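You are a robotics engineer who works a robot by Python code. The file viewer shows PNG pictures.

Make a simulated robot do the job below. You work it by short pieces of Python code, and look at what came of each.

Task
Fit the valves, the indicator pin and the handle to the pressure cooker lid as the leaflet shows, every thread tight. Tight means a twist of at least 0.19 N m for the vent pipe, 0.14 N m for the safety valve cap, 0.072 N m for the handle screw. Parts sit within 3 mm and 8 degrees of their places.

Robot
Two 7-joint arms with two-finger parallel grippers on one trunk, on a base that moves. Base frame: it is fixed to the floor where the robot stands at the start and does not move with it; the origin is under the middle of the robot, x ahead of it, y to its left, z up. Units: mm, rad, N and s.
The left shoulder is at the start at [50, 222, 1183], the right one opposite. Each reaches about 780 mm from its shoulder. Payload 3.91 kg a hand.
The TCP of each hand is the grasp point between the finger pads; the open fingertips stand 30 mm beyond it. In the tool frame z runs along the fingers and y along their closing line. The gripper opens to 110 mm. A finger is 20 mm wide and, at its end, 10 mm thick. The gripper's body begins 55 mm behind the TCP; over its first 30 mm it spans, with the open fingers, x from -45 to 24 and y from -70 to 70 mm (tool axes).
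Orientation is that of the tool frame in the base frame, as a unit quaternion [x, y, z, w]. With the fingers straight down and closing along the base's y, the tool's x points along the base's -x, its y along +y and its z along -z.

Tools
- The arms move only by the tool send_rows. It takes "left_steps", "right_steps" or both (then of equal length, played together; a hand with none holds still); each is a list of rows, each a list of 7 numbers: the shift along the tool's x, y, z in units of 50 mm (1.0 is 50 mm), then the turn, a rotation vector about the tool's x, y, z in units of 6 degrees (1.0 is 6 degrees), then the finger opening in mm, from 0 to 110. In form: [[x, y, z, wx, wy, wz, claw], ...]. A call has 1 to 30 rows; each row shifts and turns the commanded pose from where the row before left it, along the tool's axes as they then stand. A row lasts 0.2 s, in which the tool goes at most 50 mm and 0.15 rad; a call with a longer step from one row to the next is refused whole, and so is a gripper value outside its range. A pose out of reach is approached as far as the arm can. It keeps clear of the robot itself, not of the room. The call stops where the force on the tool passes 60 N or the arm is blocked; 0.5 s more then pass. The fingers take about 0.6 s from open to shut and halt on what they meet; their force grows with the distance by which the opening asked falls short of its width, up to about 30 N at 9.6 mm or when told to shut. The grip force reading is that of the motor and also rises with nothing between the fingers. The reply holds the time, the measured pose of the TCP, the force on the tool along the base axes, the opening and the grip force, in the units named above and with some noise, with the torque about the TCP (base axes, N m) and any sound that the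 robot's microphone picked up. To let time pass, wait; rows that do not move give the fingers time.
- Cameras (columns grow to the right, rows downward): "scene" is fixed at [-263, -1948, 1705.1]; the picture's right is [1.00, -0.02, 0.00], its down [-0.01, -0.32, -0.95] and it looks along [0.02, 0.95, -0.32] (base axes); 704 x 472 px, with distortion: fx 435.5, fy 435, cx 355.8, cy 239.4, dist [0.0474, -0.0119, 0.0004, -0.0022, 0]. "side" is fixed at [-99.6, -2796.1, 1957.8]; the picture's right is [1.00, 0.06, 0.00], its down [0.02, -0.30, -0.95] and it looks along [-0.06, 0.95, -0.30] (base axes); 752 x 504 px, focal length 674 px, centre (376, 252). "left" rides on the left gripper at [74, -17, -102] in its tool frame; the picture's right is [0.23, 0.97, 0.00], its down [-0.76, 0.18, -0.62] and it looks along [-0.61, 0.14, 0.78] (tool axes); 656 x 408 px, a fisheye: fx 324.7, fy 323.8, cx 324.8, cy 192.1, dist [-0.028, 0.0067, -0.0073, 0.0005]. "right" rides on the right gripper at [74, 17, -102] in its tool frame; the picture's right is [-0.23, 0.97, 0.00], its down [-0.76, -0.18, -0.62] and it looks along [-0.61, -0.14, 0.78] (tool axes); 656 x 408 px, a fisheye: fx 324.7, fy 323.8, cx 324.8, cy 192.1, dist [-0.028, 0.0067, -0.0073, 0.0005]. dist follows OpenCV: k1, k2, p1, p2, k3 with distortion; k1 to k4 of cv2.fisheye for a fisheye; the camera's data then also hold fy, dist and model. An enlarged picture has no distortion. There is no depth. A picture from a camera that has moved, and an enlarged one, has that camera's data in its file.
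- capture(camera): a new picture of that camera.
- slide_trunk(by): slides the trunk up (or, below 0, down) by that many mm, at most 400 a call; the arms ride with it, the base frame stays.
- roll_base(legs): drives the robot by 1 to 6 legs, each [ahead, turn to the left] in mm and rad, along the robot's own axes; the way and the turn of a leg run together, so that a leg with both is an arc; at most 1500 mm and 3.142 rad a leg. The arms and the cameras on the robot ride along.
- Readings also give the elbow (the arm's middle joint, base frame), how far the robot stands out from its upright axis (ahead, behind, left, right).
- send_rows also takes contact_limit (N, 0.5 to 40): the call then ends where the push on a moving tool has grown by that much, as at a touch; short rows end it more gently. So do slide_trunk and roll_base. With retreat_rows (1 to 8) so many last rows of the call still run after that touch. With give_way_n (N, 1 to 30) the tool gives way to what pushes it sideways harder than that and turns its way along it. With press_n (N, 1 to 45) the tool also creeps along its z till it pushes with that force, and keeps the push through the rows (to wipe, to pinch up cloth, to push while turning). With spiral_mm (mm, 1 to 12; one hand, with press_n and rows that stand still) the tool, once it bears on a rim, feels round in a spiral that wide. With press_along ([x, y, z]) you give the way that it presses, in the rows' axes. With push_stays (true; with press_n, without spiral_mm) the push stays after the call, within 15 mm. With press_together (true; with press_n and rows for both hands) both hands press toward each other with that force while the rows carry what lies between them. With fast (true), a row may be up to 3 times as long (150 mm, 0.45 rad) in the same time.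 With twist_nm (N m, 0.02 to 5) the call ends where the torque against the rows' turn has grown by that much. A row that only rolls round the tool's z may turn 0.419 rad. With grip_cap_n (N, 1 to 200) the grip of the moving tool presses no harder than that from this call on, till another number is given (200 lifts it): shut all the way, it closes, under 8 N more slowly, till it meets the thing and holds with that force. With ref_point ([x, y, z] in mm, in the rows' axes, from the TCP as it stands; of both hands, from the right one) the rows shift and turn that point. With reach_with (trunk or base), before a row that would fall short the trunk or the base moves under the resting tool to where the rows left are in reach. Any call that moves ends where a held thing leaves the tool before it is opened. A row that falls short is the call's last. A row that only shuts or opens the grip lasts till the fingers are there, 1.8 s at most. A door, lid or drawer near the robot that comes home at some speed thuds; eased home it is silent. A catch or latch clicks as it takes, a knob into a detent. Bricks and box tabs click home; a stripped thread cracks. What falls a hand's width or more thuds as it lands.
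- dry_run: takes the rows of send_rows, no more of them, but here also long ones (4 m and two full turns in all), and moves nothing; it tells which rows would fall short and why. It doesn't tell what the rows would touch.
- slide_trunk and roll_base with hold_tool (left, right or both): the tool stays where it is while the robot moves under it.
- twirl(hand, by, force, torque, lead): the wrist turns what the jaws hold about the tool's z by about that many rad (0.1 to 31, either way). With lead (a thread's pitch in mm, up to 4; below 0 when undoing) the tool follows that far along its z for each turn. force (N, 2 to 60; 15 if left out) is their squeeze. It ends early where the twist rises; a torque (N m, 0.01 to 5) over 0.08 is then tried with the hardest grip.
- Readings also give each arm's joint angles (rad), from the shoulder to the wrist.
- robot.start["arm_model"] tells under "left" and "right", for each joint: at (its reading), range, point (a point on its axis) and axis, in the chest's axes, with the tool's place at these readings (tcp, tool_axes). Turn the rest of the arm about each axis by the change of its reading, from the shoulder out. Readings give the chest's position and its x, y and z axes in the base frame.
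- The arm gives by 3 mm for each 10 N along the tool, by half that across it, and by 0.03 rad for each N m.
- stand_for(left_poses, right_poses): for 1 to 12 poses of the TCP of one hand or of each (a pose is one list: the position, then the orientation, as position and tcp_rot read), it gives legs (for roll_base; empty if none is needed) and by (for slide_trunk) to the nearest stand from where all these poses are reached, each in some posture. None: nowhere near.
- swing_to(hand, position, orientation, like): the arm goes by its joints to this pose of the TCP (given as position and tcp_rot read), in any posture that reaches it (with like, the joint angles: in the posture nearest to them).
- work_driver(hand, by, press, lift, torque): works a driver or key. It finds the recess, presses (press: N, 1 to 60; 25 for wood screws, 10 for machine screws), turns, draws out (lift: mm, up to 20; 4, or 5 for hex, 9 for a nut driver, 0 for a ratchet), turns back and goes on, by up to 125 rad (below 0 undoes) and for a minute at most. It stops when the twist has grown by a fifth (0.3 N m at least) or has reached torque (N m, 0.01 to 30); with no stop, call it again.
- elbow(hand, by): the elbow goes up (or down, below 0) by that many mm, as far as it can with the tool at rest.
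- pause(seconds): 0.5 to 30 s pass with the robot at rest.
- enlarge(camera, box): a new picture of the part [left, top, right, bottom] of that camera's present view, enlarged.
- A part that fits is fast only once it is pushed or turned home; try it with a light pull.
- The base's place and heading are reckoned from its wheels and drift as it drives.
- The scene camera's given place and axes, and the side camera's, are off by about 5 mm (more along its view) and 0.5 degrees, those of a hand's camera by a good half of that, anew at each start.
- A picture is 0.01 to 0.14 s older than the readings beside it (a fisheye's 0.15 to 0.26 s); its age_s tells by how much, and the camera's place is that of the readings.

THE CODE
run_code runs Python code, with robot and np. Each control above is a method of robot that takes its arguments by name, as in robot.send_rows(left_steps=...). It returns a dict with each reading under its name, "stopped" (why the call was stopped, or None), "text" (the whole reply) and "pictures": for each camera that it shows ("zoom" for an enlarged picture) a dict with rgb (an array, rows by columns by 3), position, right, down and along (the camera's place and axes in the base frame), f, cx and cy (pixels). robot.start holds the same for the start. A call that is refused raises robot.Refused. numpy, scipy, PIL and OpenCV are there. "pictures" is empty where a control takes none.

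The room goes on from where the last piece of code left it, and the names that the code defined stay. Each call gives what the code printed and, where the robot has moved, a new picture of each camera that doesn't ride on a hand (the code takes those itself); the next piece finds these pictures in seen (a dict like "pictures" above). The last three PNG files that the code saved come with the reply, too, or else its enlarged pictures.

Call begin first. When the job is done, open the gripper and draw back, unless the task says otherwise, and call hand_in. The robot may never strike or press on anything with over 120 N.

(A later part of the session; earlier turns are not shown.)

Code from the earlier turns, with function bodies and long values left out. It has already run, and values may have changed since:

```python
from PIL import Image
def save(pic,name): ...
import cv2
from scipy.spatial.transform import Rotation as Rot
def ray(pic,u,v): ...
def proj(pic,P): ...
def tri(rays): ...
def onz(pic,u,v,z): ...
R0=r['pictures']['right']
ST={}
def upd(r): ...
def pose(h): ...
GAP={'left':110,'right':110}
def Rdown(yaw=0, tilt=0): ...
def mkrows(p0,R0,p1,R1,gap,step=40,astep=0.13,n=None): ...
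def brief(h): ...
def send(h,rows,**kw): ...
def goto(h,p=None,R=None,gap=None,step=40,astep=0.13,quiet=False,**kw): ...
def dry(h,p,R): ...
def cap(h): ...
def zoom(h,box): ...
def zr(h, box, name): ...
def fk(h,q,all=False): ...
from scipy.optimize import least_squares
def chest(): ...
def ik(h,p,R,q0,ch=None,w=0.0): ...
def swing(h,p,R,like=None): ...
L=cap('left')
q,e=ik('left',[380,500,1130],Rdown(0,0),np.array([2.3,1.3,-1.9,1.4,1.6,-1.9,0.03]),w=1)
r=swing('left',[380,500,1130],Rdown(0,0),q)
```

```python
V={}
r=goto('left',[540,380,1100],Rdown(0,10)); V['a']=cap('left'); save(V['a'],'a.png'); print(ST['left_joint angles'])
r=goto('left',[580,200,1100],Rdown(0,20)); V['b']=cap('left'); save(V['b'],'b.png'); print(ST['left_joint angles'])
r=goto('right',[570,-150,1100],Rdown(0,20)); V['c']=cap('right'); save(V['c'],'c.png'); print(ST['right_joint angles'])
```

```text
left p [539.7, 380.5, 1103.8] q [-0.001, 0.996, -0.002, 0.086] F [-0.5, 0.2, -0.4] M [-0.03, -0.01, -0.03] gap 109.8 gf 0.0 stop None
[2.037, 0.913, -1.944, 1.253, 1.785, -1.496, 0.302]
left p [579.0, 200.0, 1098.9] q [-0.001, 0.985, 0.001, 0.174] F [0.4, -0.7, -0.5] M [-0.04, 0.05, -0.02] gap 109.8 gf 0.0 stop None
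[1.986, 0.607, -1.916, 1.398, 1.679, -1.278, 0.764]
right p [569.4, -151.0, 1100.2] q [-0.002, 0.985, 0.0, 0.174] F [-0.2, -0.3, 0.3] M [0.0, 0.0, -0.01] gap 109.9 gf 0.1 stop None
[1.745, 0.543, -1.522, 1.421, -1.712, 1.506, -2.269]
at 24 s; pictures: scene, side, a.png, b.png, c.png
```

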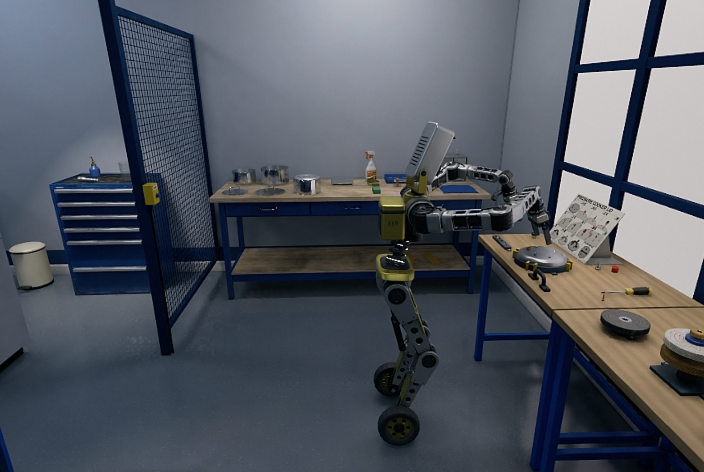

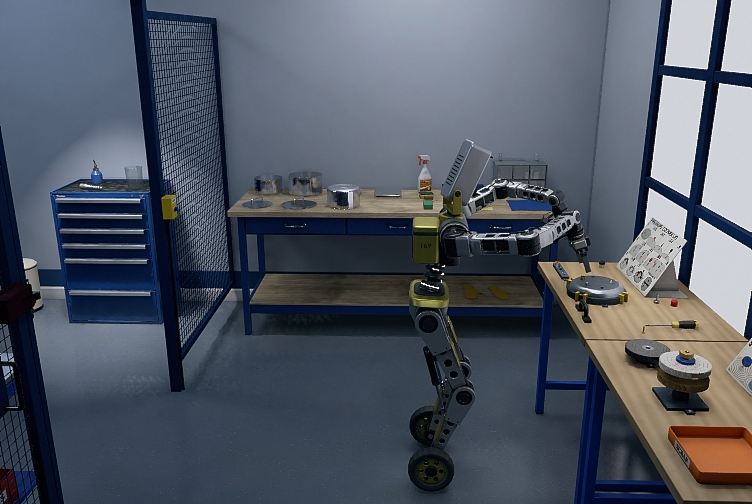

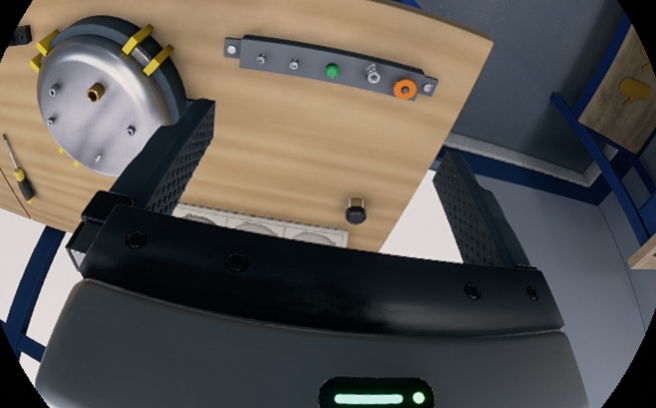

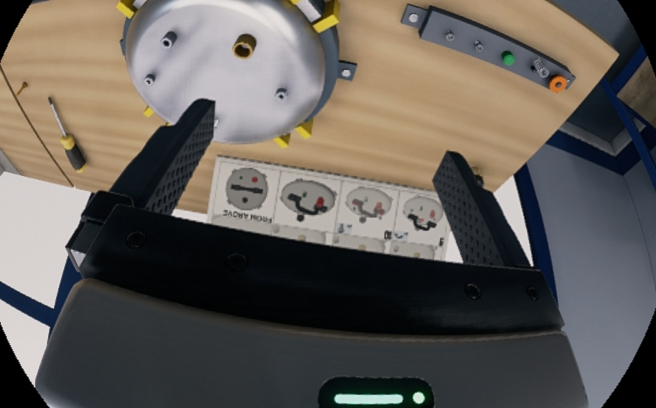

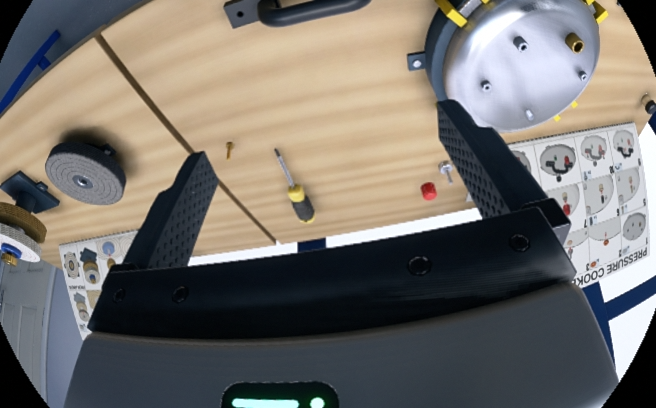

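```python
a,b,c=V['a'],V['b'],V['c']
for n,rs in dict(brass=[(a,93,95),(b,243,49),(c,578,46)],sleeve=[(a,51,92),(b,166,43),(c,524,47)],bossR=[(a,50,123),(b,148,80),(c,486,87)],bossL=[(a,131,131),(b,281,95),(c,585,77)],stud=[(a,97,160),(c,531,118)],
  green=[(a,333,72),(b,509,59)],washer=[(a,405,90),(b,558,85)],s1=[(a,261,60),(b,449,37)],s2=[(a,294,65),(b,479,47)],rk=[(a,231,49),(b,412,18)],pin=[(b,17,92),(c,228,158)],sdtip=[(b,50,97),(c,277,150)],sdend=[(b,80,170),(c,309,221)],corner=[(a,494,43),(b,618,54)],weight=[(a,356,215),(c,650,107)]).items():
    print(n,*tri([ray(*x) for x in rs]))
for n,(u,v) in dict(red=(429,191),pipe=(445,168)).items(): print(n,onz(c,u,v,870))
Z=zoom('left',[430,10,590,110]); save(Z,'a.png')
Z=zoom('right',[400,140,480,220]); save(Z,'b.png')
Z=zoom('right',[210,130,330,230]); save(Z,'c.png')
```

```text
brass [643.67 126.05 931.81] [1.5, 0.48, 1.58]
sleeve [645.84  49.17 930.87] [1.02, 1.12, 2.13]
bossR [705.01  15.7  922.88] [2.14, 0.91, 2.28]
bossL [698.41 166.72 923.89] [1.1, 1.22, 1.1]
stud [762.99  93.85 925.49] [0.17, 0.17]
green [602.65 391.78 879.19] [1.71, 1.71]
washer [600.08 471.7  883.82] [1.41, 1.41]
s1 [605.93 314.65 879.81] [0.7, 0.7]
s2 [603.69 350.14 880.68] [1.34, 1.34]
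rk [606.83 276.29 862.42] [0.4, 0.4]
pin [ 786.52 -322.65  882.31] [1.22, 1.22]
sdtip [ 819.46 -259.13  859.28] [1.32, 1.32]
sdend [1023.82 -263.75  879.05] [1.04, 1.04]
corner [518.1  563.66 847.98] [1.63, 1.63]
weight [827.84 484.99 879.88] [1.85, 1.85]
red [1002.51  -23.4   870.  ]
pipe [932.37   1.59 870.  ]
at 24 s; pictures: a.png, b.png, c.png
```

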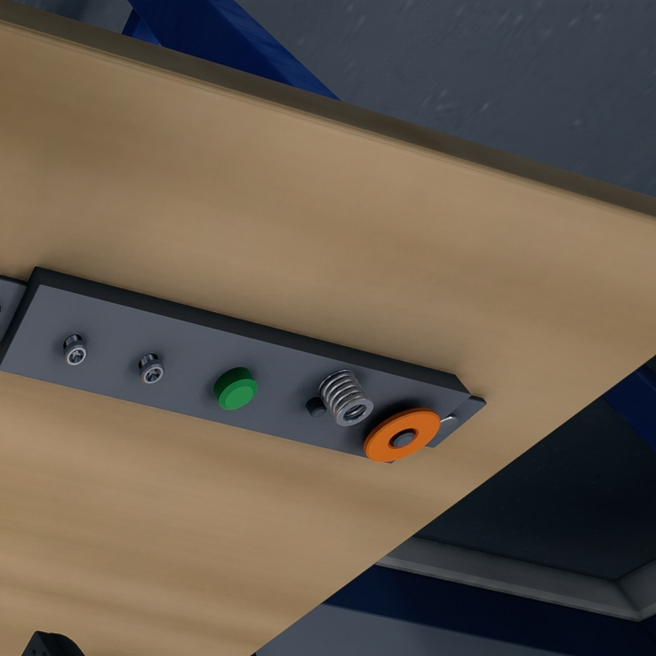

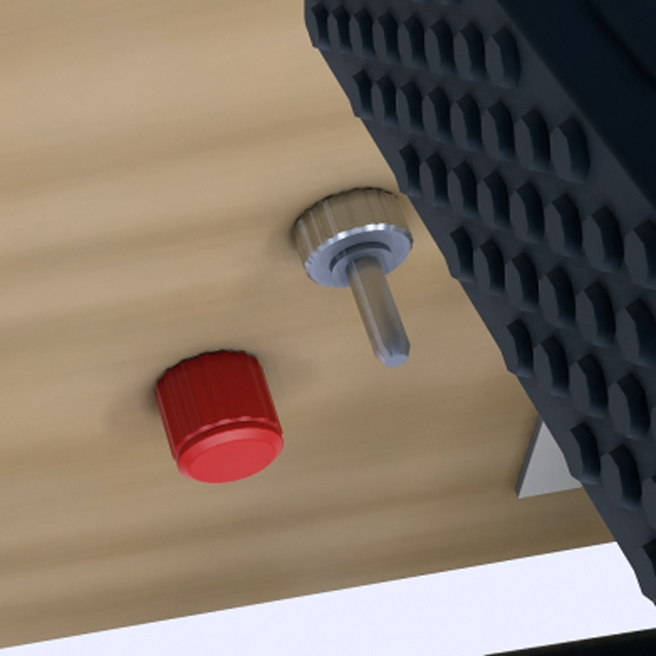

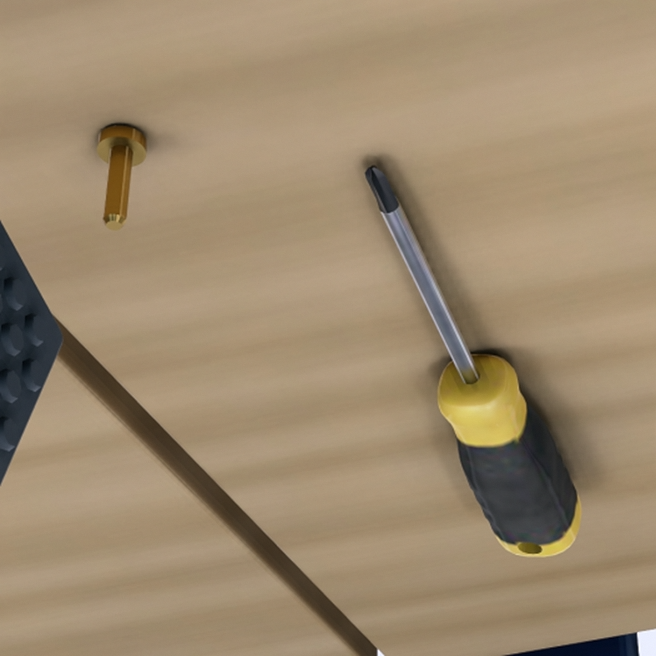

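```python
for n,(u,v) in dict(e1=(415,8),e2=(494,43)).items(): print(n,onz(a,u,v,850))
for n,(u,v) in dict(e1=(100,37),e2=(150,0),leaf=(509,145),leaf2=(637,124)).items(): print(n,onz(c,u,v,850))
print(onz(b,216,156,850),onz(b,430,190,850))
print(tri([ray(c,236,15),ray(R0,238,176)]))
print(onz(R0,238,176,865),onz(R0,326,157,865))
QL=np.array([1.986, 0.607, -1.916, 1.398, 1.679, -1.278, 0.764]); QR=np.array([1.745, 0.543, -1.522, 1.421, 1.43, -1.506, 0.87])
for bx in (300,340,380):
  for cz in (1183,1100):
    ch=(np.array([bx,0,cz]),Rot.identity()); print('--',bx,cz)
    for h,n,p,yaw in [('left','washer',[600,472,905],0),('left','screw',[606,315,905],0),('left','weight',[828,485,900],0),('left','stud',[763,94,945],0),('right','pipe',[935,0,885],0),('right','red',[1003,-23,885],0),('right','stud',[763,94,945],0),('right','sd',[950,-262,885],0),('right','pin',[786,-322,900],0)]:
        q,e=ik(h,p,Rdown(yaw),QL if h=='left' else QR,ch,w=1); print(h,n,q,round(e,1))
```

```text
e1 [516.1 458.6 850. ]
e2 [519.34 562.92 850.  ]
e1 [ 548.56 -396.31  850.  ]
e2 [ 539.05 -312.11  850.  ]
leaf [924.77 136.53 850.  ]
leaf2 [920.66 529.99 850.  ]
[930.43  64.05 850.  ] [910.52 448.91 850.  ]
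(array([ 593.61, -229.51,  858.57]), [0.74, 0.74])
[ 590.13 -225.8   865.  ] [588.47 -77.31 865.  ]
-- 300 1183
left washer [ 1.33  1.71 -1.66  1.94  1.48 -1.26  0.25] 0.0
left screw [ 1.37  1.43 -1.71  2.26  1.33 -1.33  0.86] 0.0
left weight [ 1.41  0.9  -1.65  0.82  1.64 -1.36 -0.08] 0.0
left stud [ 1.62  0.47 -1.79  1.61  1.6  -1.37  1.13] 0.0
right pipe [ 1.34 -0.3  -1.05  0.14  0.96 -1.31  0.42] 35.3
right red [ 1.35 -0.24 -0.97  0.14  0.88 -1.18  0.35] 77.3
right stud [ 1.51 -0.12 -1.66  1.08  1.56 -1.47  1.21] 0.0
right sd [ 1.36  0.13 -1.18  0.14  1.18 -1.36 -0.  ] 17.6
right pin [ 1.39  0.95 -1.61  1.49  1.48 -1.37  0.55] 0.0
-- 300 1100
left washer [ 1.43  1.76 -1.47  1.99  1.58 -1.53  0.23] 0.0
left screw [ 1.66  1.47 -1.68  2.31  1.56 -1.55  0.84] 0.0
left weight [ 1.62  0.94 -1.73  0.89  1.67 -1.5  -0.05] 0.0
left stud [ 1.82  0.47 -1.8   1.62  1.79 -1.45  1.1 ] 0.0
right pipe [ 1.5  -0.3  -1.15  0.14  1.11 -1.46  0.43] 28.6
right red [ 1.48 -0.24 -0.96  0.14  0.92 -1.33  0.35] 70.3
right stud [ 1.72 -0.12 -1.66  1.09  1.75 -1.54  1.2 ] 0.0
right sd [ 1.51  0.13 -1.31  0.14  1.31 -1.51  0.  ] 10.8
right pin [ 1.63  0.98 -1.69  1.54  1.61 -1.5   0.56] 0.0
-- 340 1183
left washer [ 1.29  1.83 -1.67  2.05  1.46 -1.22  0.23] 0.0
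left screw [ 1.3   1.54 -1.69  2.4   1.27 -1.32  0.89] 0.0
left weight [ 1.42  1.07 -1.67  1.11  1.61 -1.33  0.03] 0.0
left stud [ 1.63  0.53 -1.8   1.79  1.58 -1.36  1.26] 0.0
right pipe [ 1.36 -0.31 -1.39  0.14  1.3  -1.38  0.46] 8.4
right red [ 1.35 -0.25 -1.02  0.14  0.93 -1.27  0.37] 49.1
right stud [ 1.53 -0.07 -1.69  1.29  1.56 -1.45  1.37] 0.0
right sd [ 1.36  0.36 -1.51  0.59  1.48 -1.4   0.23] 0.0
right pin [ 1.37  1.07 -1.61  1.69  1.45 -1.37  0.64] 0.0
-- 340 1100
left washer [ 1.34  1.9  -1.42  2.1   1.6  -1.48  0.2 ] 0.0
left screw [ 1.57  1.6  -1.6   2.45  1.55 -1.56  0.86] 0.0
left weight [ 1.66  1.11 -1.74  1.17  1.64 -1.5   0.05] 0.0
left stud [ 1.85  0.53 -1.8   1.8   1.79 -1.44  1.22] 0.0
right pipe [ 1.52 -0.31 -1.46  0.15  1.43 -1.53  0.46] 1.6
right red [ 1.49 -0.26 -1.01  0.14  0.98 -1.42  0.37] 42.3
right stud [ 1.75 -0.07 -1.68  1.3   1.77 -1.51  1.35] 0.0
right sd [ 1.54  0.43 -1.61  0.72  1.59 -1.52  0.3 ] 0.0
right pin [ 1.63  1.1  -1.69  1.74  1.59 -1.51  0.64] 0.0
-- 380 1183
left washer [ 1.25  1.97 -1.68  2.15  1.45 -1.16  0.2 ] 0.0
left screw [ 1.22  1.66 -1.68  2.51  1.21 -1.28  0.91] 1.3
left weight [ 1.42  1.22 -1.68  1.33  1.58 -1.31  0.11] 0.0
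left stud [ 1.64  0.57 -1.81  1.96  1.55 -1.36  1.38] 0.0
right pipe [ 1.37 -0.05 -1.59  0.72  1.44 -1.41  0.78] 0.0
right red [ 1.36 -0.27 -1.23  0.14  1.14 -1.35  0.4 ] 21.4
right stud [ 1.55 -0.04 -1.7   1.47  1.56 -1.44  1.51] 0.0
right sd [ 1.37  0.57 -1.58  1.    1.49 -1.38  0.44] 0.0
right pin [ 1.35  1.18 -1.61  1.86  1.41 -1.36  0.71] 0.0
-- 380 1100
left washer [ 1.31  2.05 -1.42  2.2   1.62 -1.43  0.15] 0.0
left screw [ 0.29  1.91 -0.46  2.51  1.7  -1.24  0.79] 14.7
left weight [ 1.67  1.26 -1.74  1.38  1.61 -1.51  0.12] 0.0
left stud [ 1.88  0.58 -1.8   1.96  1.79 -1.42  1.34] 0.0
right pipe [ 1.55 -0.01 -1.64  0.83  1.6  -1.51  0.84] 0.0
right red [ 1.51 -0.27 -1.32  0.14  1.29 -1.5   0.4 ] 14.7
right stud [ 1.77 -0.04 -1.68  1.47  1.78 -1.48  1.49] 0.0
right sd [ 1.57  0.61 -1.66  1.08  1.61 -1.49  0.48] 0.0
right pin [ 1.63  1.21 -1.67  1.91  1.57 -1.52  0.71] 0.0
at 24 s; pictures: none, as the robot has not moved
```

```python
goto('left',[370,300,1130],Rdown(0,0)); print(ST['left_joint angles'])
goto('right',[400,-280,1130],Rdown(0,0)); print(ST['right_joint angles'])
q,e=ik('right',[380,-280,1130],Rdown(0,0),np.array([2.2,1.0,-1.9,1.8,1.6,-1.8,0.6]),w=1); print(q,e)
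r=swing('right',[380,-280,1130],Rdown(0,0),q)
```

```text
left p [369.2, 298.7, 1128.6] q [0.002, 1.0, 0.002, 0.004] F [-0.2, -0.8, 0.0] M [-0.03, 0.01, 0.0] gap 109.8 gf 0.2 stop None
[2.253, 1.166, -1.902, 1.983, 1.918, -1.742, 0.798]
right p [399.6, -277.9, 1126.4] q [0.001, 1.0, 0.002, 0.001] F [0.0, 0.4, -0.4] M [0.0, 0.02, 0.02] gap 109.9 gf 0.1 stop None
[1.84, 1.063, -1.447, 1.878, -1.332, 1.864, -2.279]
[ 2.22  1.1  -1.87  1.95  1.94 -1.73  0.84] 0.0031092660798294003
right p [378.8, -279.8, 1129.7] q [0.001, 1.0, 0.0, 0.0] F [-0.2, -0.7, 0.3] M [0.01, -0.03, 0.01] gap 109.9 gf 0.0 stop None
[2.126, 1.107, -1.768, 1.951, 1.913, -1.759, 0.853]
at 33 s; pictures: scene, side
```

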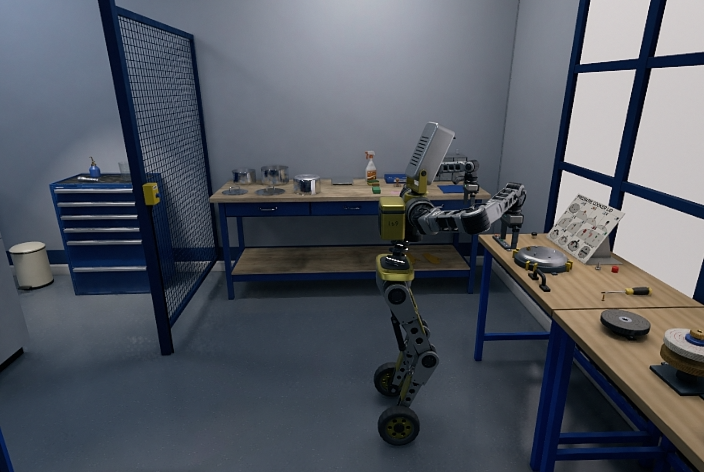

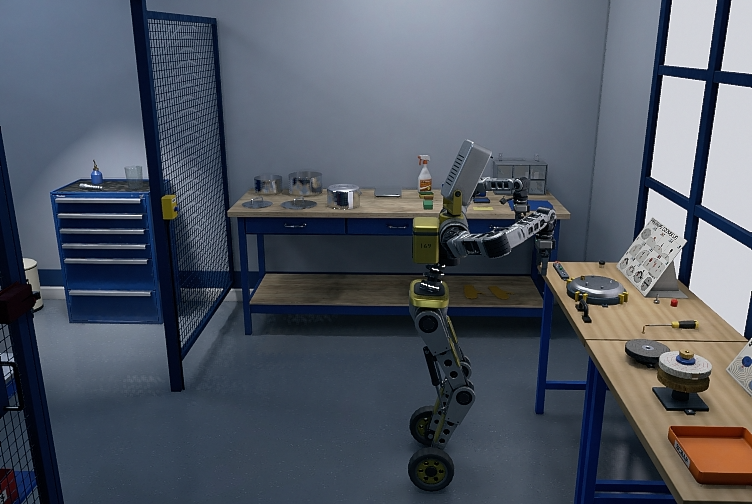

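```python
r=upd(robot.roll_base(legs=[[0,0.2],[335,0],[0,0.06]])); print(r['text'])
```

```text
time: 36.5
left_position: [613.8, 450.9, 1129.4]
left_tcp_rot: [-0.125, 0.992, 0.004, 0.002]
left_force: [0.5, -0.2, 0.3]
left_moment: [-0.02, 0.02, 0.0]
left_finger_gap: 109.8
left_gripper_force: 0.0
left_joint angles: [2.269, 1.162, -1.925, 1.981, 1.923, -1.735, 0.794]
left_elbow: [363.0, 579.2, 1265.3]
right_position: [769.4, -106.6, 1130.6]
right_tcp_rot: [-0.127, 0.992, -0.001, 0.0]
right_force: [0.1, 0.4, 0.8]
right_moment: [0.0, 0.01, -0.02]
right_finger_gap: 109.9
right_gripper_force: 0.1
right_joint angles: [2.124, 1.107, -1.766, 1.95, 1.913, -1.759, 0.852]
right_elbow: [628.1, -349.0, 1261.9]
trunk travel left (down, up): [-426.0, 57.0]
robot x, y, heading: [331.0, 67.9, 0.255]
stands out: [428.0, 293.0, 556.0, 545.0]
chest position: [331.6, 66.9, 1182.8]
chest axes: [[0.9675, 0.2529, -0.0001], [-0.2529, 0.9675, -0.0002], [0.0, 0.0002, 1.0]]
at 36 s; pictures: scene, side
```

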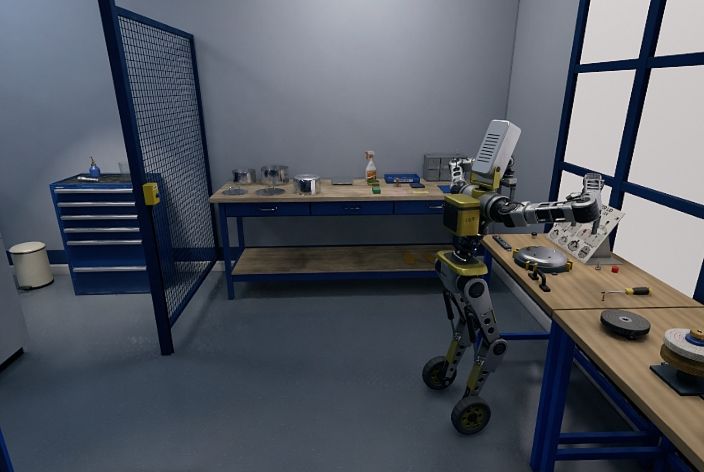

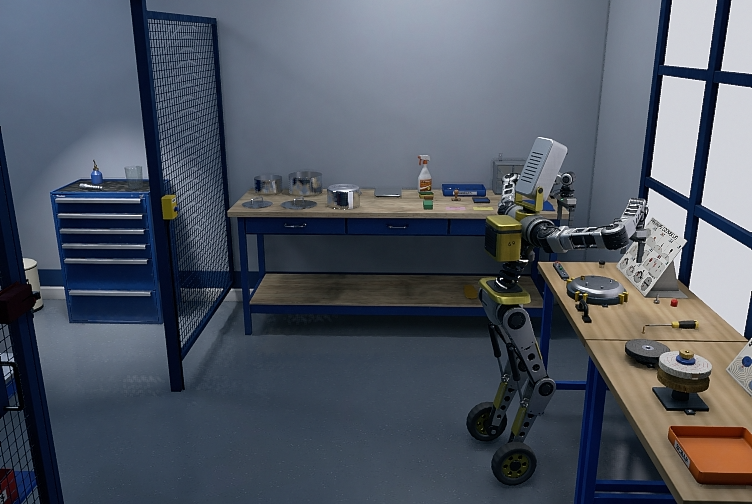

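```python
def wait(s=0.5): return upd(robot.pause(seconds=s))
goto('left',[610,440,1000],Rdown(0,0)); wait()
for i in range(4):
    p=cap('left'); print(p['position'],np.round(p['along']*1000,1),np.round(p['right']*1000,1))
for i in range(4):
    wait(); brief('left')
save(p,'a.png')
def look(h,P,half=30,pic=None):
    if pic is None: pic=cap(h)
    u,v=proj(pic,P)[0]
    u=float(np.clip(u,half,656-half)); v=float(np.clip(v,half,408-half))
    return zoom(h,[u-half,v-half,u+half,v+half])
Z=look('left',[601,450,880],60); save(Z,'b.png'); print({k:v for k,v in Z.items() if k!='rgb'})
Z=look('left',[601,450,880],30); print({k:v for k,v in Z.items() if k!='rgb'})
```

```text
left p [610.1, 437.4, 1000.3] q [0.0, 1.0, 0.002, 0.0] F [-1.2, -0.8, 0.1] M [-0.02, 0.0, -0.03] gap 109.8 gf 0.1 stop None
[ 537.5  420.4 1104.8] [ 607.2  146.1 -781. ] [-231.1  972.9    2.3]
[ 537.5  420.4 1104.8] [ 607.2  146.1 -781. ] [-231.1  972.9    2.3]
[ 537.5  420.4 1104.8] [ 607.2  146.1 -781. ] [-231.1  972.9    2.3]
[ 537.5  420.4 1104.8] [ 607.2  146.1 -781. ] [-231.1  972.9    2.3]
left p [610.1, 437.5, 1000.8] q [-0.002, 1.0, 0.001, 0.0] F [0.2, -0.1, 0.0] M [-0.02, 0.02, 0.03] gap 109.8 gf 0.1 stop None
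left p [610.1, 437.5, 1000.8] q [-0.002, 1.0, 0.001, 0.0] F [0.2, 0.0, -0.2] M [-0.01, 0.01, -0.01] gap 109.8 gf 0.0 stop None
left p [610.1, 437.5, 1000.8] q [-0.002, 1.0, 0.001, 0.0] F [0.1, -0.5, 0.0] M [0.02, -0.03, 0.03] gap 109.8 gf 0.0 stop None
left p [610.1, 437.5, 1000.8] q [-0.002, 1.0, 0.001, 0.0] F [-0.1, 0.2, 0.1] M [0.0, 0.0, 0.01] gap 109.8 gf 0.1 stop None
{'position': array([ 537.5,  420.5, 1104.9]), 'right': array([-0.23,  0.97,  0.  ]), 'down': array([0.76, 0.18, 0.62]), 'along': array([ 0.61,  0.15, -0.78]), 'f': 1429.7, 'cx': 228.5, 'cy': 933.1, 'age_s': 0.177}
{'position': array([ 537.5,  420.5, 1104.9]), 'right': array([-0.23,  0.97,  0.  ]), 'down': array([0.76, 0.18, 0.62]), 'along': array([ 0.61,  0.15, -0.78]), 'f': 2447.2, 'cx': 170.4, 'cy': 1316.2, 'age_s': 0.177}
at 40 s; pictures: scene, side, a.png, b.png
```

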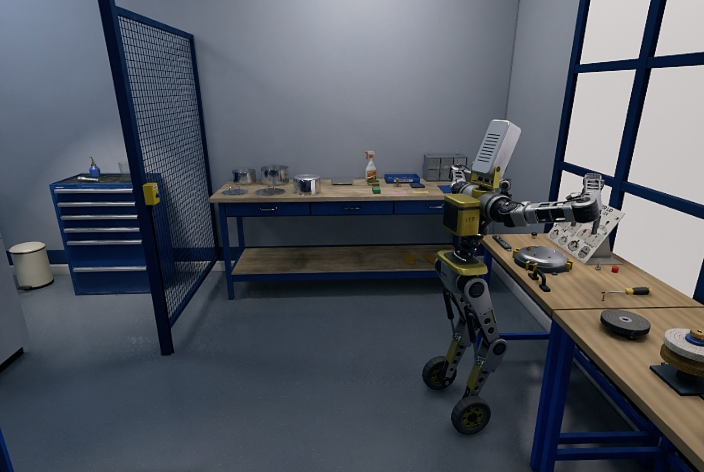

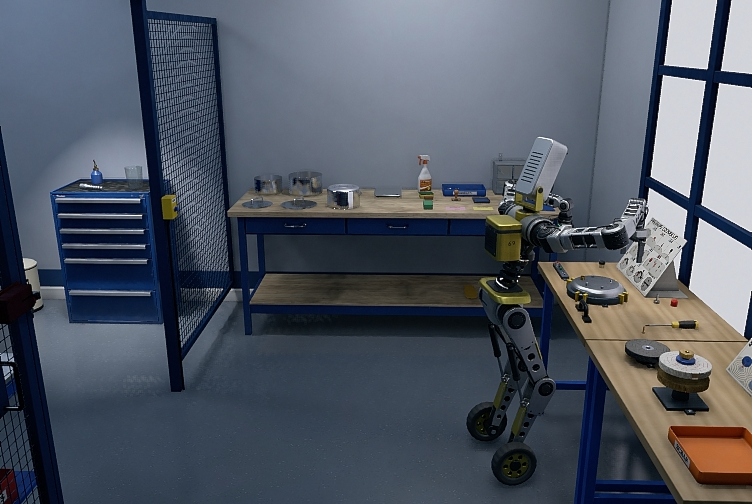

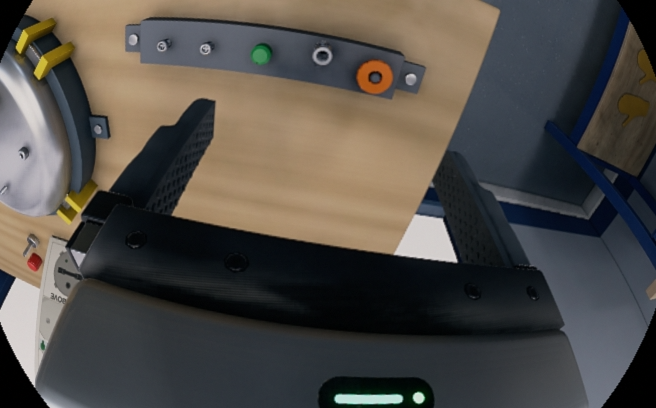

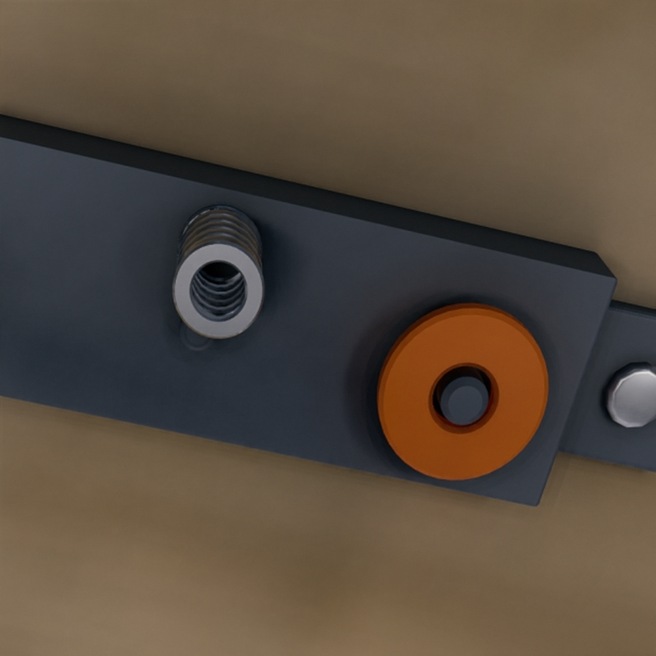

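```python
def segc(Z,kind):
    hsv=cv2.cvtColor(np.ascontiguousarray(Z['rgb']).astype(np.uint8),cv2.COLOR_RGB2HSV).astype(int)
    H,Sa,Vv=hsv[...,0],hsv[...,1],hsv[...,2]
    if kind=='orange': m=(H<=16)&(Sa>170)&(Vv>45)
    elif kind=='green': m=(H>55)&(H<88)&(Sa>120)&(Vv>22)
    elif kind=='red': m=((H<=4)|(H>=172))&(Sa>140)&(Vv>30)
    m=cv2.morphologyEx(m.astype(np.uint8),cv2.MORPH_OPEN,np.ones((3,3),np.uint8))
    cs,_=cv2.findContours(m,cv2.RETR_EXTERNAL,cv2.CHAIN_APPROX_NONE)
    if not cs: return None
    cn=max(cs,key=cv2.contourArea)[:,0].astype(float)
    return cn
def rays(Z,uv):
    uv=np.array(uv,float)
    d=((uv[:,0]-Z['cx'])/Z['f'])[:,None]*Z['right']+((uv[:,1]-Z['cy'])/Z['f'])[:,None]*Z['down']+Z['along']
    return d/np.linalg.norm(d,axis=1)[:,None]
def cen_dir(Z,cn):
    # centroid direction of a silhouette (camera frame)
    d=np.c_[(cn[:,0]-Z['cx'])/Z['f'],(cn[:,1]-Z['cy'])/Z['f'],np.ones(len(cn))]; d/=np.linalg.norm(d,axis=1)[:,None]
    m=d.mean(0);m/=np.linalg.norm(m); e1=np.cross(m,[0,1,0]);e1/=np.linalg.norm(e1);e2=np.cross(m,e1)
    xy=np.c_[d@e1/(d@m),d@e2/(d@m)]*1000
    M=cv2.moments(cv2.convexHull(xy.astype(np.float32))); c=m+e1*M['m10']/M['m00']/1000+e2*M['m01']/M['m00']/1000
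    return c/np.linalg.norm(c)
PW=np.array([601,470,882.]);PG=np.array([603,391,878.])
CAL={'left':[],'right':[]}
def calview(h,feats):
    wait(); pic=cap(h); out=[]
    for k,(P,kind,half) in feats.items():
        u,v=proj(pic,P)[0]
        if not(half<u<656-half and half*0.8<v<215): continue
        Z=look(h,P,half,pic); cn=segc(Z,kind)
        if cn is None or len(cn)<80 or cn.min()<2 or cn.max()>653: continue
        sol=cv2.contourArea(cn.astype(np.float32))/cv2.contourArea(cv2.convexHull(cn.astype(np.float32)))
        if sol<0.95: continue
        CAL[h].append(dict(k=k,Z=Z,cn=cn,d=cen_dir(Z,cn),pose=pose(h))); out.append(k)
    print(out,ST[h+'_position'],ST[h+'_joint angles'])
FL={'w':(PW,'orange',45),'g':(PG,'green',35)}
calview('left',FL)
def aimpose(P,yaw,tilt,dz,dx=0,dy=0):
    R=Rdown(yaw,tilt); return np.array(P,float)-R.apply([dx,dy,dz]),R
Pm=(PW+PG)/2
for yaw,tilt,dz,dx,dy in [(0,0,85,-20,0),(30,0,90,-20,0),(60,0,100,-30,0),(90,0,110,-50,0),(45,-15,120,-30,0),(0,-15,170,-40,0),(-30,0,100,-20,0),(-60,0,110,-30,0)]:
    p,R=aimpose(Pm,yaw,tilt,dz,dx,dy)
    t=dry('left',p,R)
    if 'every row' not in t: print('skip',yaw,tilt,t[:100]); continue
    goto('left',p,R,quiet=True); calview('left',FL)
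```

```text
['w', 'g'] [610.1, 437.5, 1000.8] [2.016, 1.208, -2.059, 2.121, 1.665, -1.433, 0.618]
['w', 'g'] [582.3, 431.1, 965.1] [1.944, 1.281, -2.101, 2.224, 1.555, -1.367, 0.658]
['w', 'g'] [583.6, 422.3, 969.4] [1.97, 1.241, -2.108, 2.239, 1.573, -1.372, 1.229]
['w', 'g'] [586.5, 402.4, 979.5] [1.991, 1.19, -2.096, 2.264, 1.6, -1.375, 1.826]
['w', 'g'] [603.6, 383.4, 988.6] [1.97, 1.096, -2.039, 2.229, 1.656, -1.37, 2.396]
['w', 'g'] [603.4, 430.5, 1005.3] [1.908, 1.18, -1.96, 1.974, 1.906, -1.522, 1.274]
['w', 'g'] [606.6, 431.4, 1056.4] [2.007, 1.056, -1.911, 1.941, 1.927, -1.754, 0.597]
['w', 'g'] [584.8, 439.8, 977.5] [1.859, 1.302, -1.962, 2.204, 1.567, -1.443, 0.11]
['w', 'g'] [586.5, 456.0, 990.5] [1.862, 1.342, -1.909, 2.171, 1.593, -1.487, -0.482]
at 56 s; pictures: scene, side, 108_zoom.png, 113_zoom.png, 114_zoom.png
```

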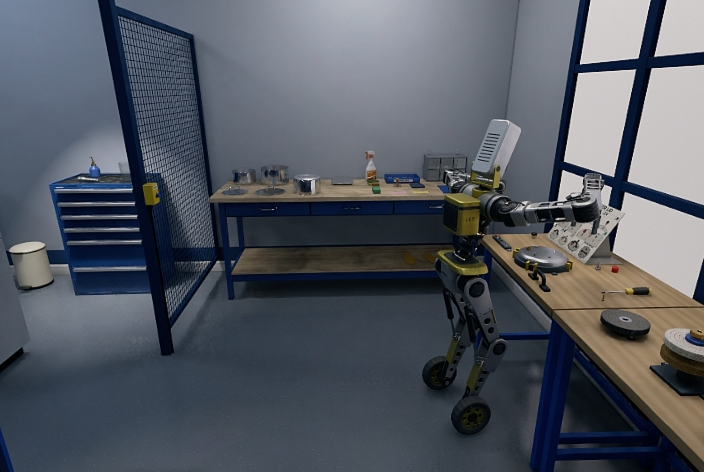

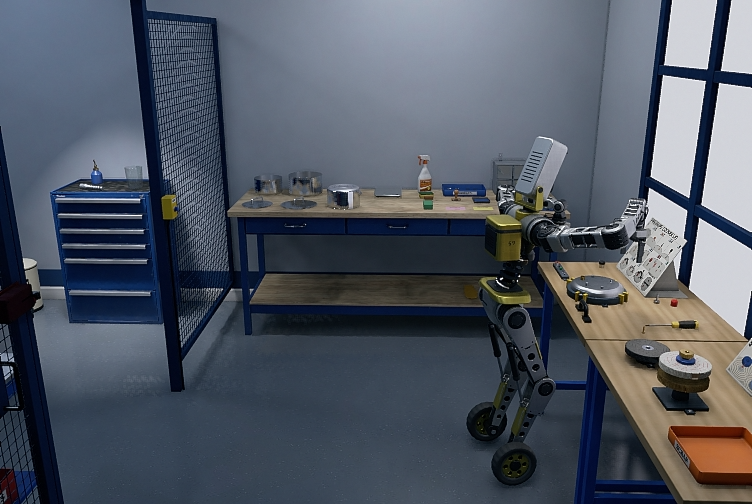

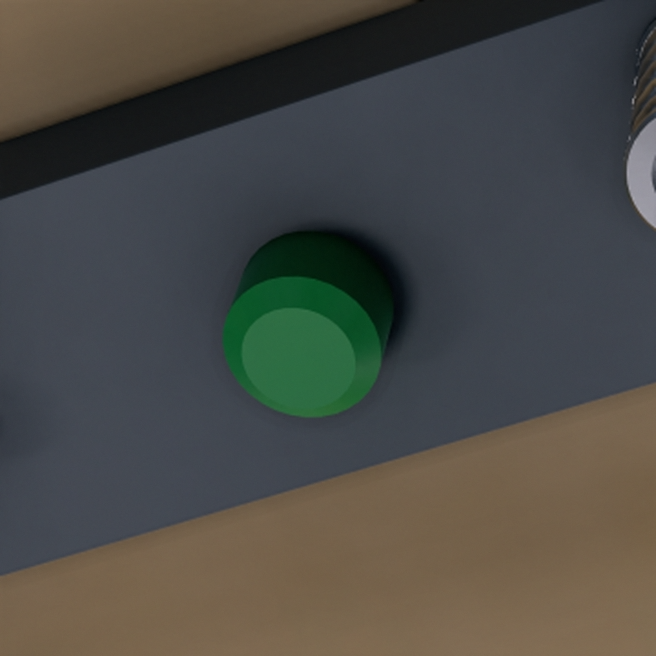

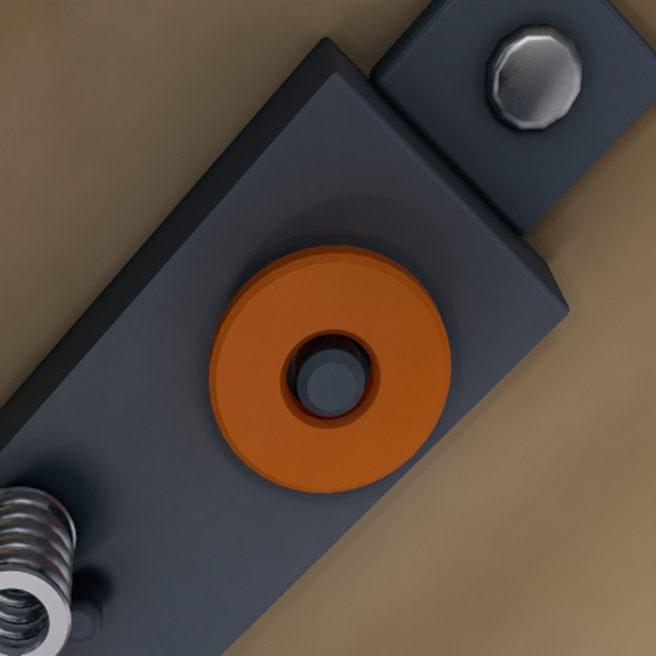

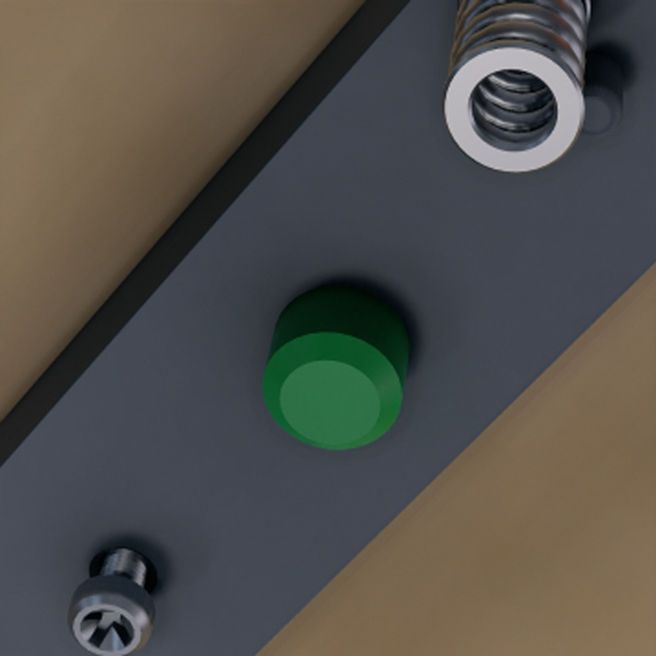

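```python
HE={'left':np.zeros(6),'right':np.zeros(6)}
def camM(Z): 
    M=np.c_[Z['right'],Z['down'],Z['along']]; U,_,Vt=np.linalg.svd(M); return U@Vt
def fixcam(Z,he):
    M=camM(Z); Z2=dict(Z); Z2['position']=np.array(Z['position'])+M@he[:3]; M2=M@Rot.from_rotvec(he[3:]/1000).as_matrix()
    Z2['right'],Z2['down'],Z2['along']=M2.T; return Z2
def fit_he(h,keys,P0):
    def res(x,pr=True):
        out=[]
        for o in CAL[h]:
            Z=fixcam(o['Z'],x[:6]); P=x[6+3*keys.index(o['k']):][:3]
            v=camM(Z).T@(P-Z['position']); out+=list((v[:2]/v[2]-o['d'][:2]/o['d'][2])*v[2])
        return np.r_[out,x[:3]/3*0.15,x[3:6]/5*0.15]
    s=least_squares(res,np.r_[np.zeros(6),np.ravel(P0)])
    cov=np.linalg.inv(s.jac.T@s.jac)*np.mean(s.fun**2)
    print(s.x,'\nsd',np.sqrt(np.diag(cov)),'\n',s.fun[:-6].reshape(-1,2).T); return s.x
x=fit_he('left',['w','g'],[PW,PG])
```

```text
[ -2.87   2.91  -6.33   3.34  -3.23   0.36 597.93 468.5  887.18 600.17 385.68 882.59] 
sd [1.44 2.58 2.58 7.13 6.5  9.03 0.54 0.54 1.97 0.46 0.47 2.  ] 
 [[-0.03 -0.1  -0.11  0.62 -0.16  0.2  -0.04  0.    0.44  0.34 -0.65 -0.9   0.77  0.21  1.02  1.07 -1.29 -1.4 ]
 [-0.35 -0.31  0.29  0.5  -0.46 -0.3   0.14  0.07  0.02  0.06 -0.53 -0.91  0.68  0.6   1.23  1.23 -0.9  -1.04]]
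at 56 s; pictures: none, as the robot has not moved
```

```python
HE['left']=np.zeros(6)
goto('left',[598,468,950],Rdown(0,0),quiet=True); wait()
def seeW():
    Z=look('left',[598,468,884],40); cn=segc(Z,'orange'); d=camM(Z)@cen_dir(Z,cn); return Z['position']+d*(884-Z['position'][2])/d[2],Z
def step(h,d,n=1,**kw):
    p,R=pose(h); dl=R.inv().apply(np.array(d,float))/50/n
    return send(h,[[*map(float,dl),0,0,0,GAP[h]]]*n,**kw)
print(ST['left_position'],ST['left_tcp_rot'],seeW()[0])
for d in [(1,0,0),(1,0,0),(-1,0,0),(-1,0,0),(0,1,0),(0,1,0),(0,-1,0),(0,-1,0),(0,0,20),(0,0,-20),(0.3,0,0),(0.3,0,0),(0,0,0),(0,0,0)]:
    step('left',d); p1=ST['left_position']; wait(); print(d,p1,ST['left_position'],ST['left_tcp_rot'],seeW()[0],ST['chest position'])
Image.new('RGB',(8,8)).save('n.png')
```

```text
[596.5, 466.7, 951.5] [0.0, 1.0, 0.002, 0.0] [598.22 470.38 884.  ]
(1, 0, 0) [599.0, 467.4, 950.1] [599.0, 467.3, 950.0] [0.0, 1.0, 0.002, 0.0] [596.52 470.7  884.  ] [330.5, 67.0, 1188.4]
(1, 0, 0) [600.4, 468.0, 950.3] [600.3, 467.9, 950.2] [0.002, 1.0, 0.001, 0.0] [597.33 472.34 884.  ] [330.5, 67.0, 1188.4]
(-1, 0, 0) [599.4, 468.3, 950.8] [599.4, 468.4, 950.7] [0.002, 1.0, 0.001, 0.0] [597.47 471.75 884.  ] [330.5, 67.0, 1188.5]
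(-1, 0, 0) [597.6, 468.5, 951.7] [597.7, 468.6, 951.6] [0.001, 1.0, 0.001, 0.0] [597.56 470.68 884.  ] [330.5, 67.0, 1188.5]
(0, 1, 0) [598.3, 469.2, 949.7] [598.3, 469.2, 949.7] [0.001, 1.0, 0.001, 0.0] [597.85 470.81 884.  ] [330.5, 67.0, 1188.5]
(0, 1, 0) [597.4, 470.8, 950.9] [597.4, 470.9, 950.9] [0.001, 1.0, 0.001, 0.0] [597.13 470.86 884.  ] [330.5, 67.0, 1188.5]
(0, -1, 0) [599.0, 469.3, 949.7] [599.0, 469.4, 949.6] [0.002, 1.0, 0.001, 0.0] [597.91 470.61 884.  ] [330.5, 67.0, 1188.4]
(0, -1, 0) [598.9, 468.2, 950.8] [598.9, 468.2, 950.8] [0.002, 1.0, 0.001, 0.0] [597.44 471.69 884.  ] [330.5, 67.0, 1188.4]
(0, 0, 20) [597.5, 468.5, 971.5] [597.8, 468.6, 971.1] [0.001, 1.0, 0.001, 0.0] [597.29 471.41 884.  ] [330.5, 67.0, 1188.5]
(0, 0, -20) [597.8, 467.4, 949.7] [597.8, 467.8, 949.9] [0.002, 1.0, 0.001, 0.0] [596.26 471.23 884.  ] [330.5, 67.0, 1188.4]
(0.3, 0, 0) [599.1, 468.8, 950.1] [599.0, 468.7, 950.0] [0.002, 1.0, 0.001, 0.0] [596.69 469.7  884.  ] [330.5, 67.0, 1188.4]
(0.3, 0, 0) [599.0, 468.6, 950.0] [599.0, 468.6, 950.0] [0.002, 1.0, 0.001, 0.0] [596.78 469.83 884.  ] [330.5, 67.0, 1188.5]
(0, 0, 0) [599.0, 468.6, 950.0] [599.0, 468.6, 950.0] [0.002, 1.0, 0.001, 0.0] [596.79 469.81 884.  ] [330.5, 67.0, 1188.4]
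(0, 0, 0) [599.0, 468.6, 950.0] [599.0, 468.6, 950.0] [0.002, 1.0, 0.001, 0.0] [596.79 469.81 884.  ] [330.5, 67.0, 1188.5]
at 72 s; pictures: scene, side, n.png
```

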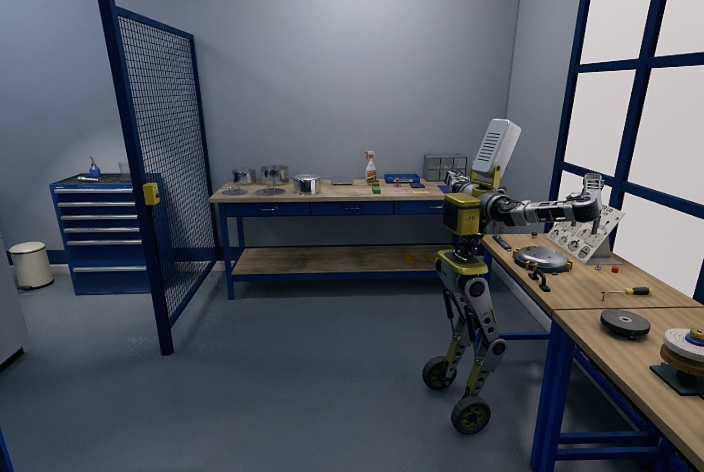

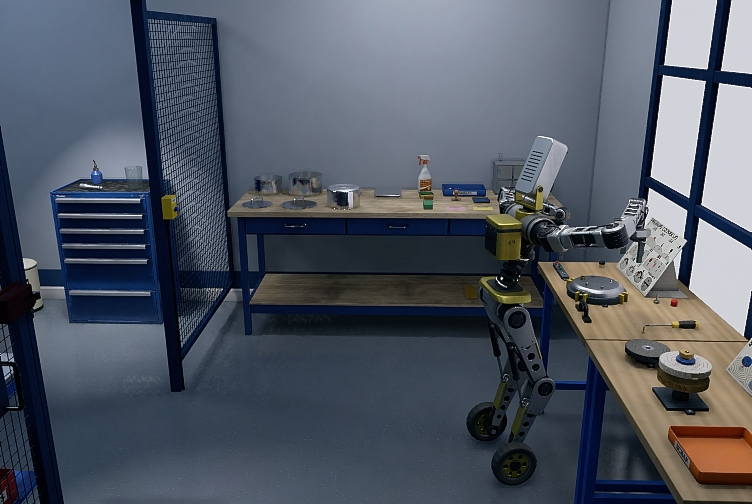

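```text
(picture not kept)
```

```python
def relW():
    Z=look('left',[598,470,884],40); cn=segc(Z,'orange'); dc=cen_dir(Z,cn)
    d=np.c_[(cn[:,0]-Z['cx'])/Z['f'],(cn[:,1]-Z['cy'])/Z['f'],np.ones(len(cn))]
    dd=d@M0.T; xy=dd[:,:2]/-dd[:,2:3]
    A=cv2.contourArea((xy*1000).astype(np.float32))/1e6; rr=np.sqrt(A/np.pi)
    dw=M0@dc; return np.r_[-dw[:2]/-dw[2],1]*(12.5/rr)
M0=camM(cap('left'))
t0=relW(); p0=np.array(ST['left_position']); cum=np.zeros(3); print(t0)
for d in [(0.3,0,0)]*5+[(-0.3,0,0)]*5+[(0,0.5,0)]*4+[(0,-0.5,0)]*4+[(0,0,2)]*3+[(0,0,-2)]*3+[(2,0,0),(-2,0,0),(2,0,0),(-2,0,0)]:
    step('left',d); wait(); cum+=d; print('cmd',cum,'read',np.array(ST['left_position'])-p0,'seen',relW()-t0,ST['left_tcp_rot'])
Image.new('RGB',(8,8)).save('n.png')
```

```text
[-69.47 -19.88 161.41]
cmd [0.3 0.  0. ] read [0. 0. 0.] seen [ 0.01 -0.   -0.01] [0.002, 1.0, 0.001, 0.0]
cmd [0.6 0.  0. ] read [0. 0. 0.] seen [-0.02 -0.02  0.03] [0.002, 1.0, 0.001, 0.0]
cmd [0.9 0.  0. ] read [0. 0. 0.] seen [ 0.01 -0.   -0.01] [0.002, 1.0, 0.001, 0.0]
cmd [1.2 0.  0. ] read [ 1.3 -0.9  1. ] seen [ 1.15 -0.02  0.68] [0.002, 1.0, 0.001, 0.0]
cmd [1.5 0.  0. ] read [ 1.2 -0.9  0.9] seen [ 1.09 -0.07  0.68] [0.002, 1.0, 0.001, 0.0]
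cmd [1.2 0.  0. ] read [ 1.2 -0.9  0.9] seen [ 1.07 -0.05  0.67] [0.002, 1.0, 0.001, 0.0]
cmd [0.9 0.  0. ] read [ 1.2 -0.9  0.9] seen [ 1.08 -0.05  0.68] [0.002, 1.0, 0.001, 0.0]
cmd [0.6 0.  0. ] read [ 1.2 -0.9  0.9] seen [ 1.07 -0.05  0.67] [0.002, 1.0, 0.001, 0.0]
cmd [0.3 0.  0. ] read [ 1.2 -0.9  0.9] seen [ 1.07 -0.05  0.67] [0.002, 1.0, 0.001, 0.0]
cmd [-0.  0.  0.] read [-0.2 -0.9 -1.2] seen [-0.08 -0.06 -0.01] [0.002, 1.0, 0.001, 0.0]
cmd [-0.   0.5  0. ] read [-0.1 -0.8 -1.2] seen [-0.    0.01  0.03] [0.001, 1.0, 0.001, 0.0]
cmd [-0.  1.  0.] read [0.5 0.4 0.9] seen [ 0.12  0.99 -0.27] [0.001, 1.0, 0.001, 0.0]
cmd [-0.   1.5  0. ] read [0.5 0.4 0.9] seen [ 0.04  0.99 -0.07] [0.001, 1.0, 0.001, 0.0]
cmd [-0.  2.  0.] read [-0.2  1.3 -0.3] seen [ 0.06  2.   -0.04] [0.001, 1.0, 0.001, 0.0]
cmd [-0.   1.5  0. ] read [-1.   0.3  0.8] seen [-0.02  0.99 -0.02] [0.002, 1.0, 0.001, 0.0]
cmd [-0.  1.  0.] read [-1.   0.3  0.8] seen [0.01 1.02 0.03] [0.002, 1.0, 0.001, 0.0]
cmd [-0.   0.5  0. ] read [-0.1 -1.7 -0.1] seen [ 0.08 -0.   -0.33] [0.002, 1.0, 0.001, 0.0]
cmd [-0.  0.  0.] read [0.  0.2 1.6] seen [ 0.12 -0.03  0.63] [0.002, 1.0, 0.001, 0.0]
cmd [-0.  0.  2.] read [-1.4 -0.3  2.4] seen [-0.53  0.09  2.08] [0.001, 1.0, 0.001, 0.0]
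cmd [-0.  0.  4.] read [-1.5 -0.2  4.8] seen [-0.51  0.06  4.22] [0.002, 1.0, 0.001, 0.0]
cmd [-0.  0.  6.] read [-1.1 -0.1  6.1] seen [-0.61  0.08  6.45] [0.001, 1.0, 0.001, 0.0]
cmd [-0.  0.  4.] read [0.3 0.8 3.8] seen [0.39 0.09 4.22] [0.002, 1.0, 0.001, 0.0]
cmd [-0.  0.  2.] read [1.2 0.  2.6] seen [0.39 0.07 2.23] [0.002, 1.0, 0.001, 0.0]
cmd [-0.  0.  0.] read [-0.6 -0.1  1.3] seen [0.03 0.04 1.  ] [0.002, 1.0, 0.001, 0.0]
cmd [2. 0. 0.] read [0.7 1.  0.3] seen [1.96 0.91 0.11] [0.002, 1.0, 0.001, 0.0]
cmd [0. 0. 0.] read [-0.5 -0.9 -0.5] seen [ 0.45 -0.12  0.01] [0.002, 1.0, 0.001, 0.0]
cmd [2. 0. 0.] read [ 1.1 -0.6  0.9] seen [ 1.49 -0.06  0.81] [0.001, 1.0, 0.001, 0.0]
cmd [0. 0. 0.] read [ 0.2 -0.2 -0.1] seen [0.06 0.39 0.73] [0.002, 1.0, 0.001, 0.0]
at 98 s; pictures: scene, side, n.png
```

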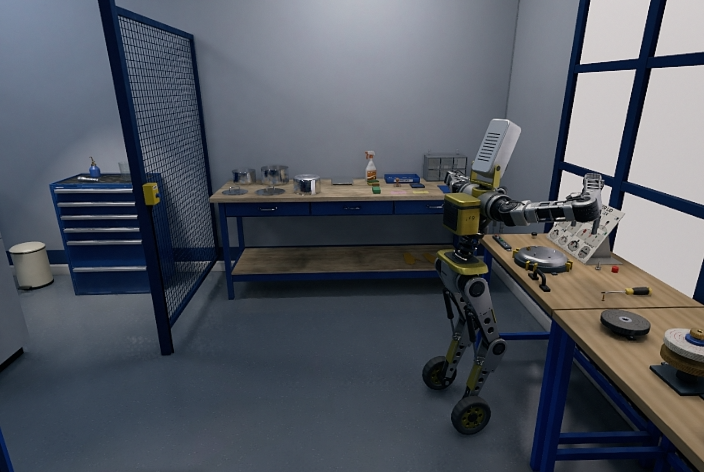

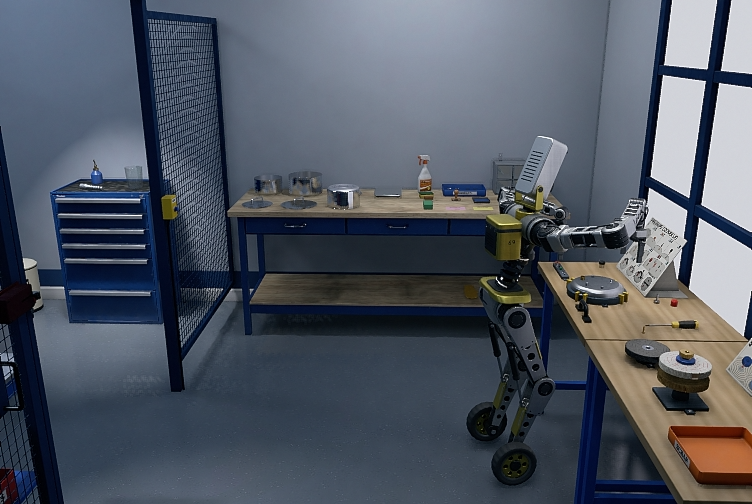

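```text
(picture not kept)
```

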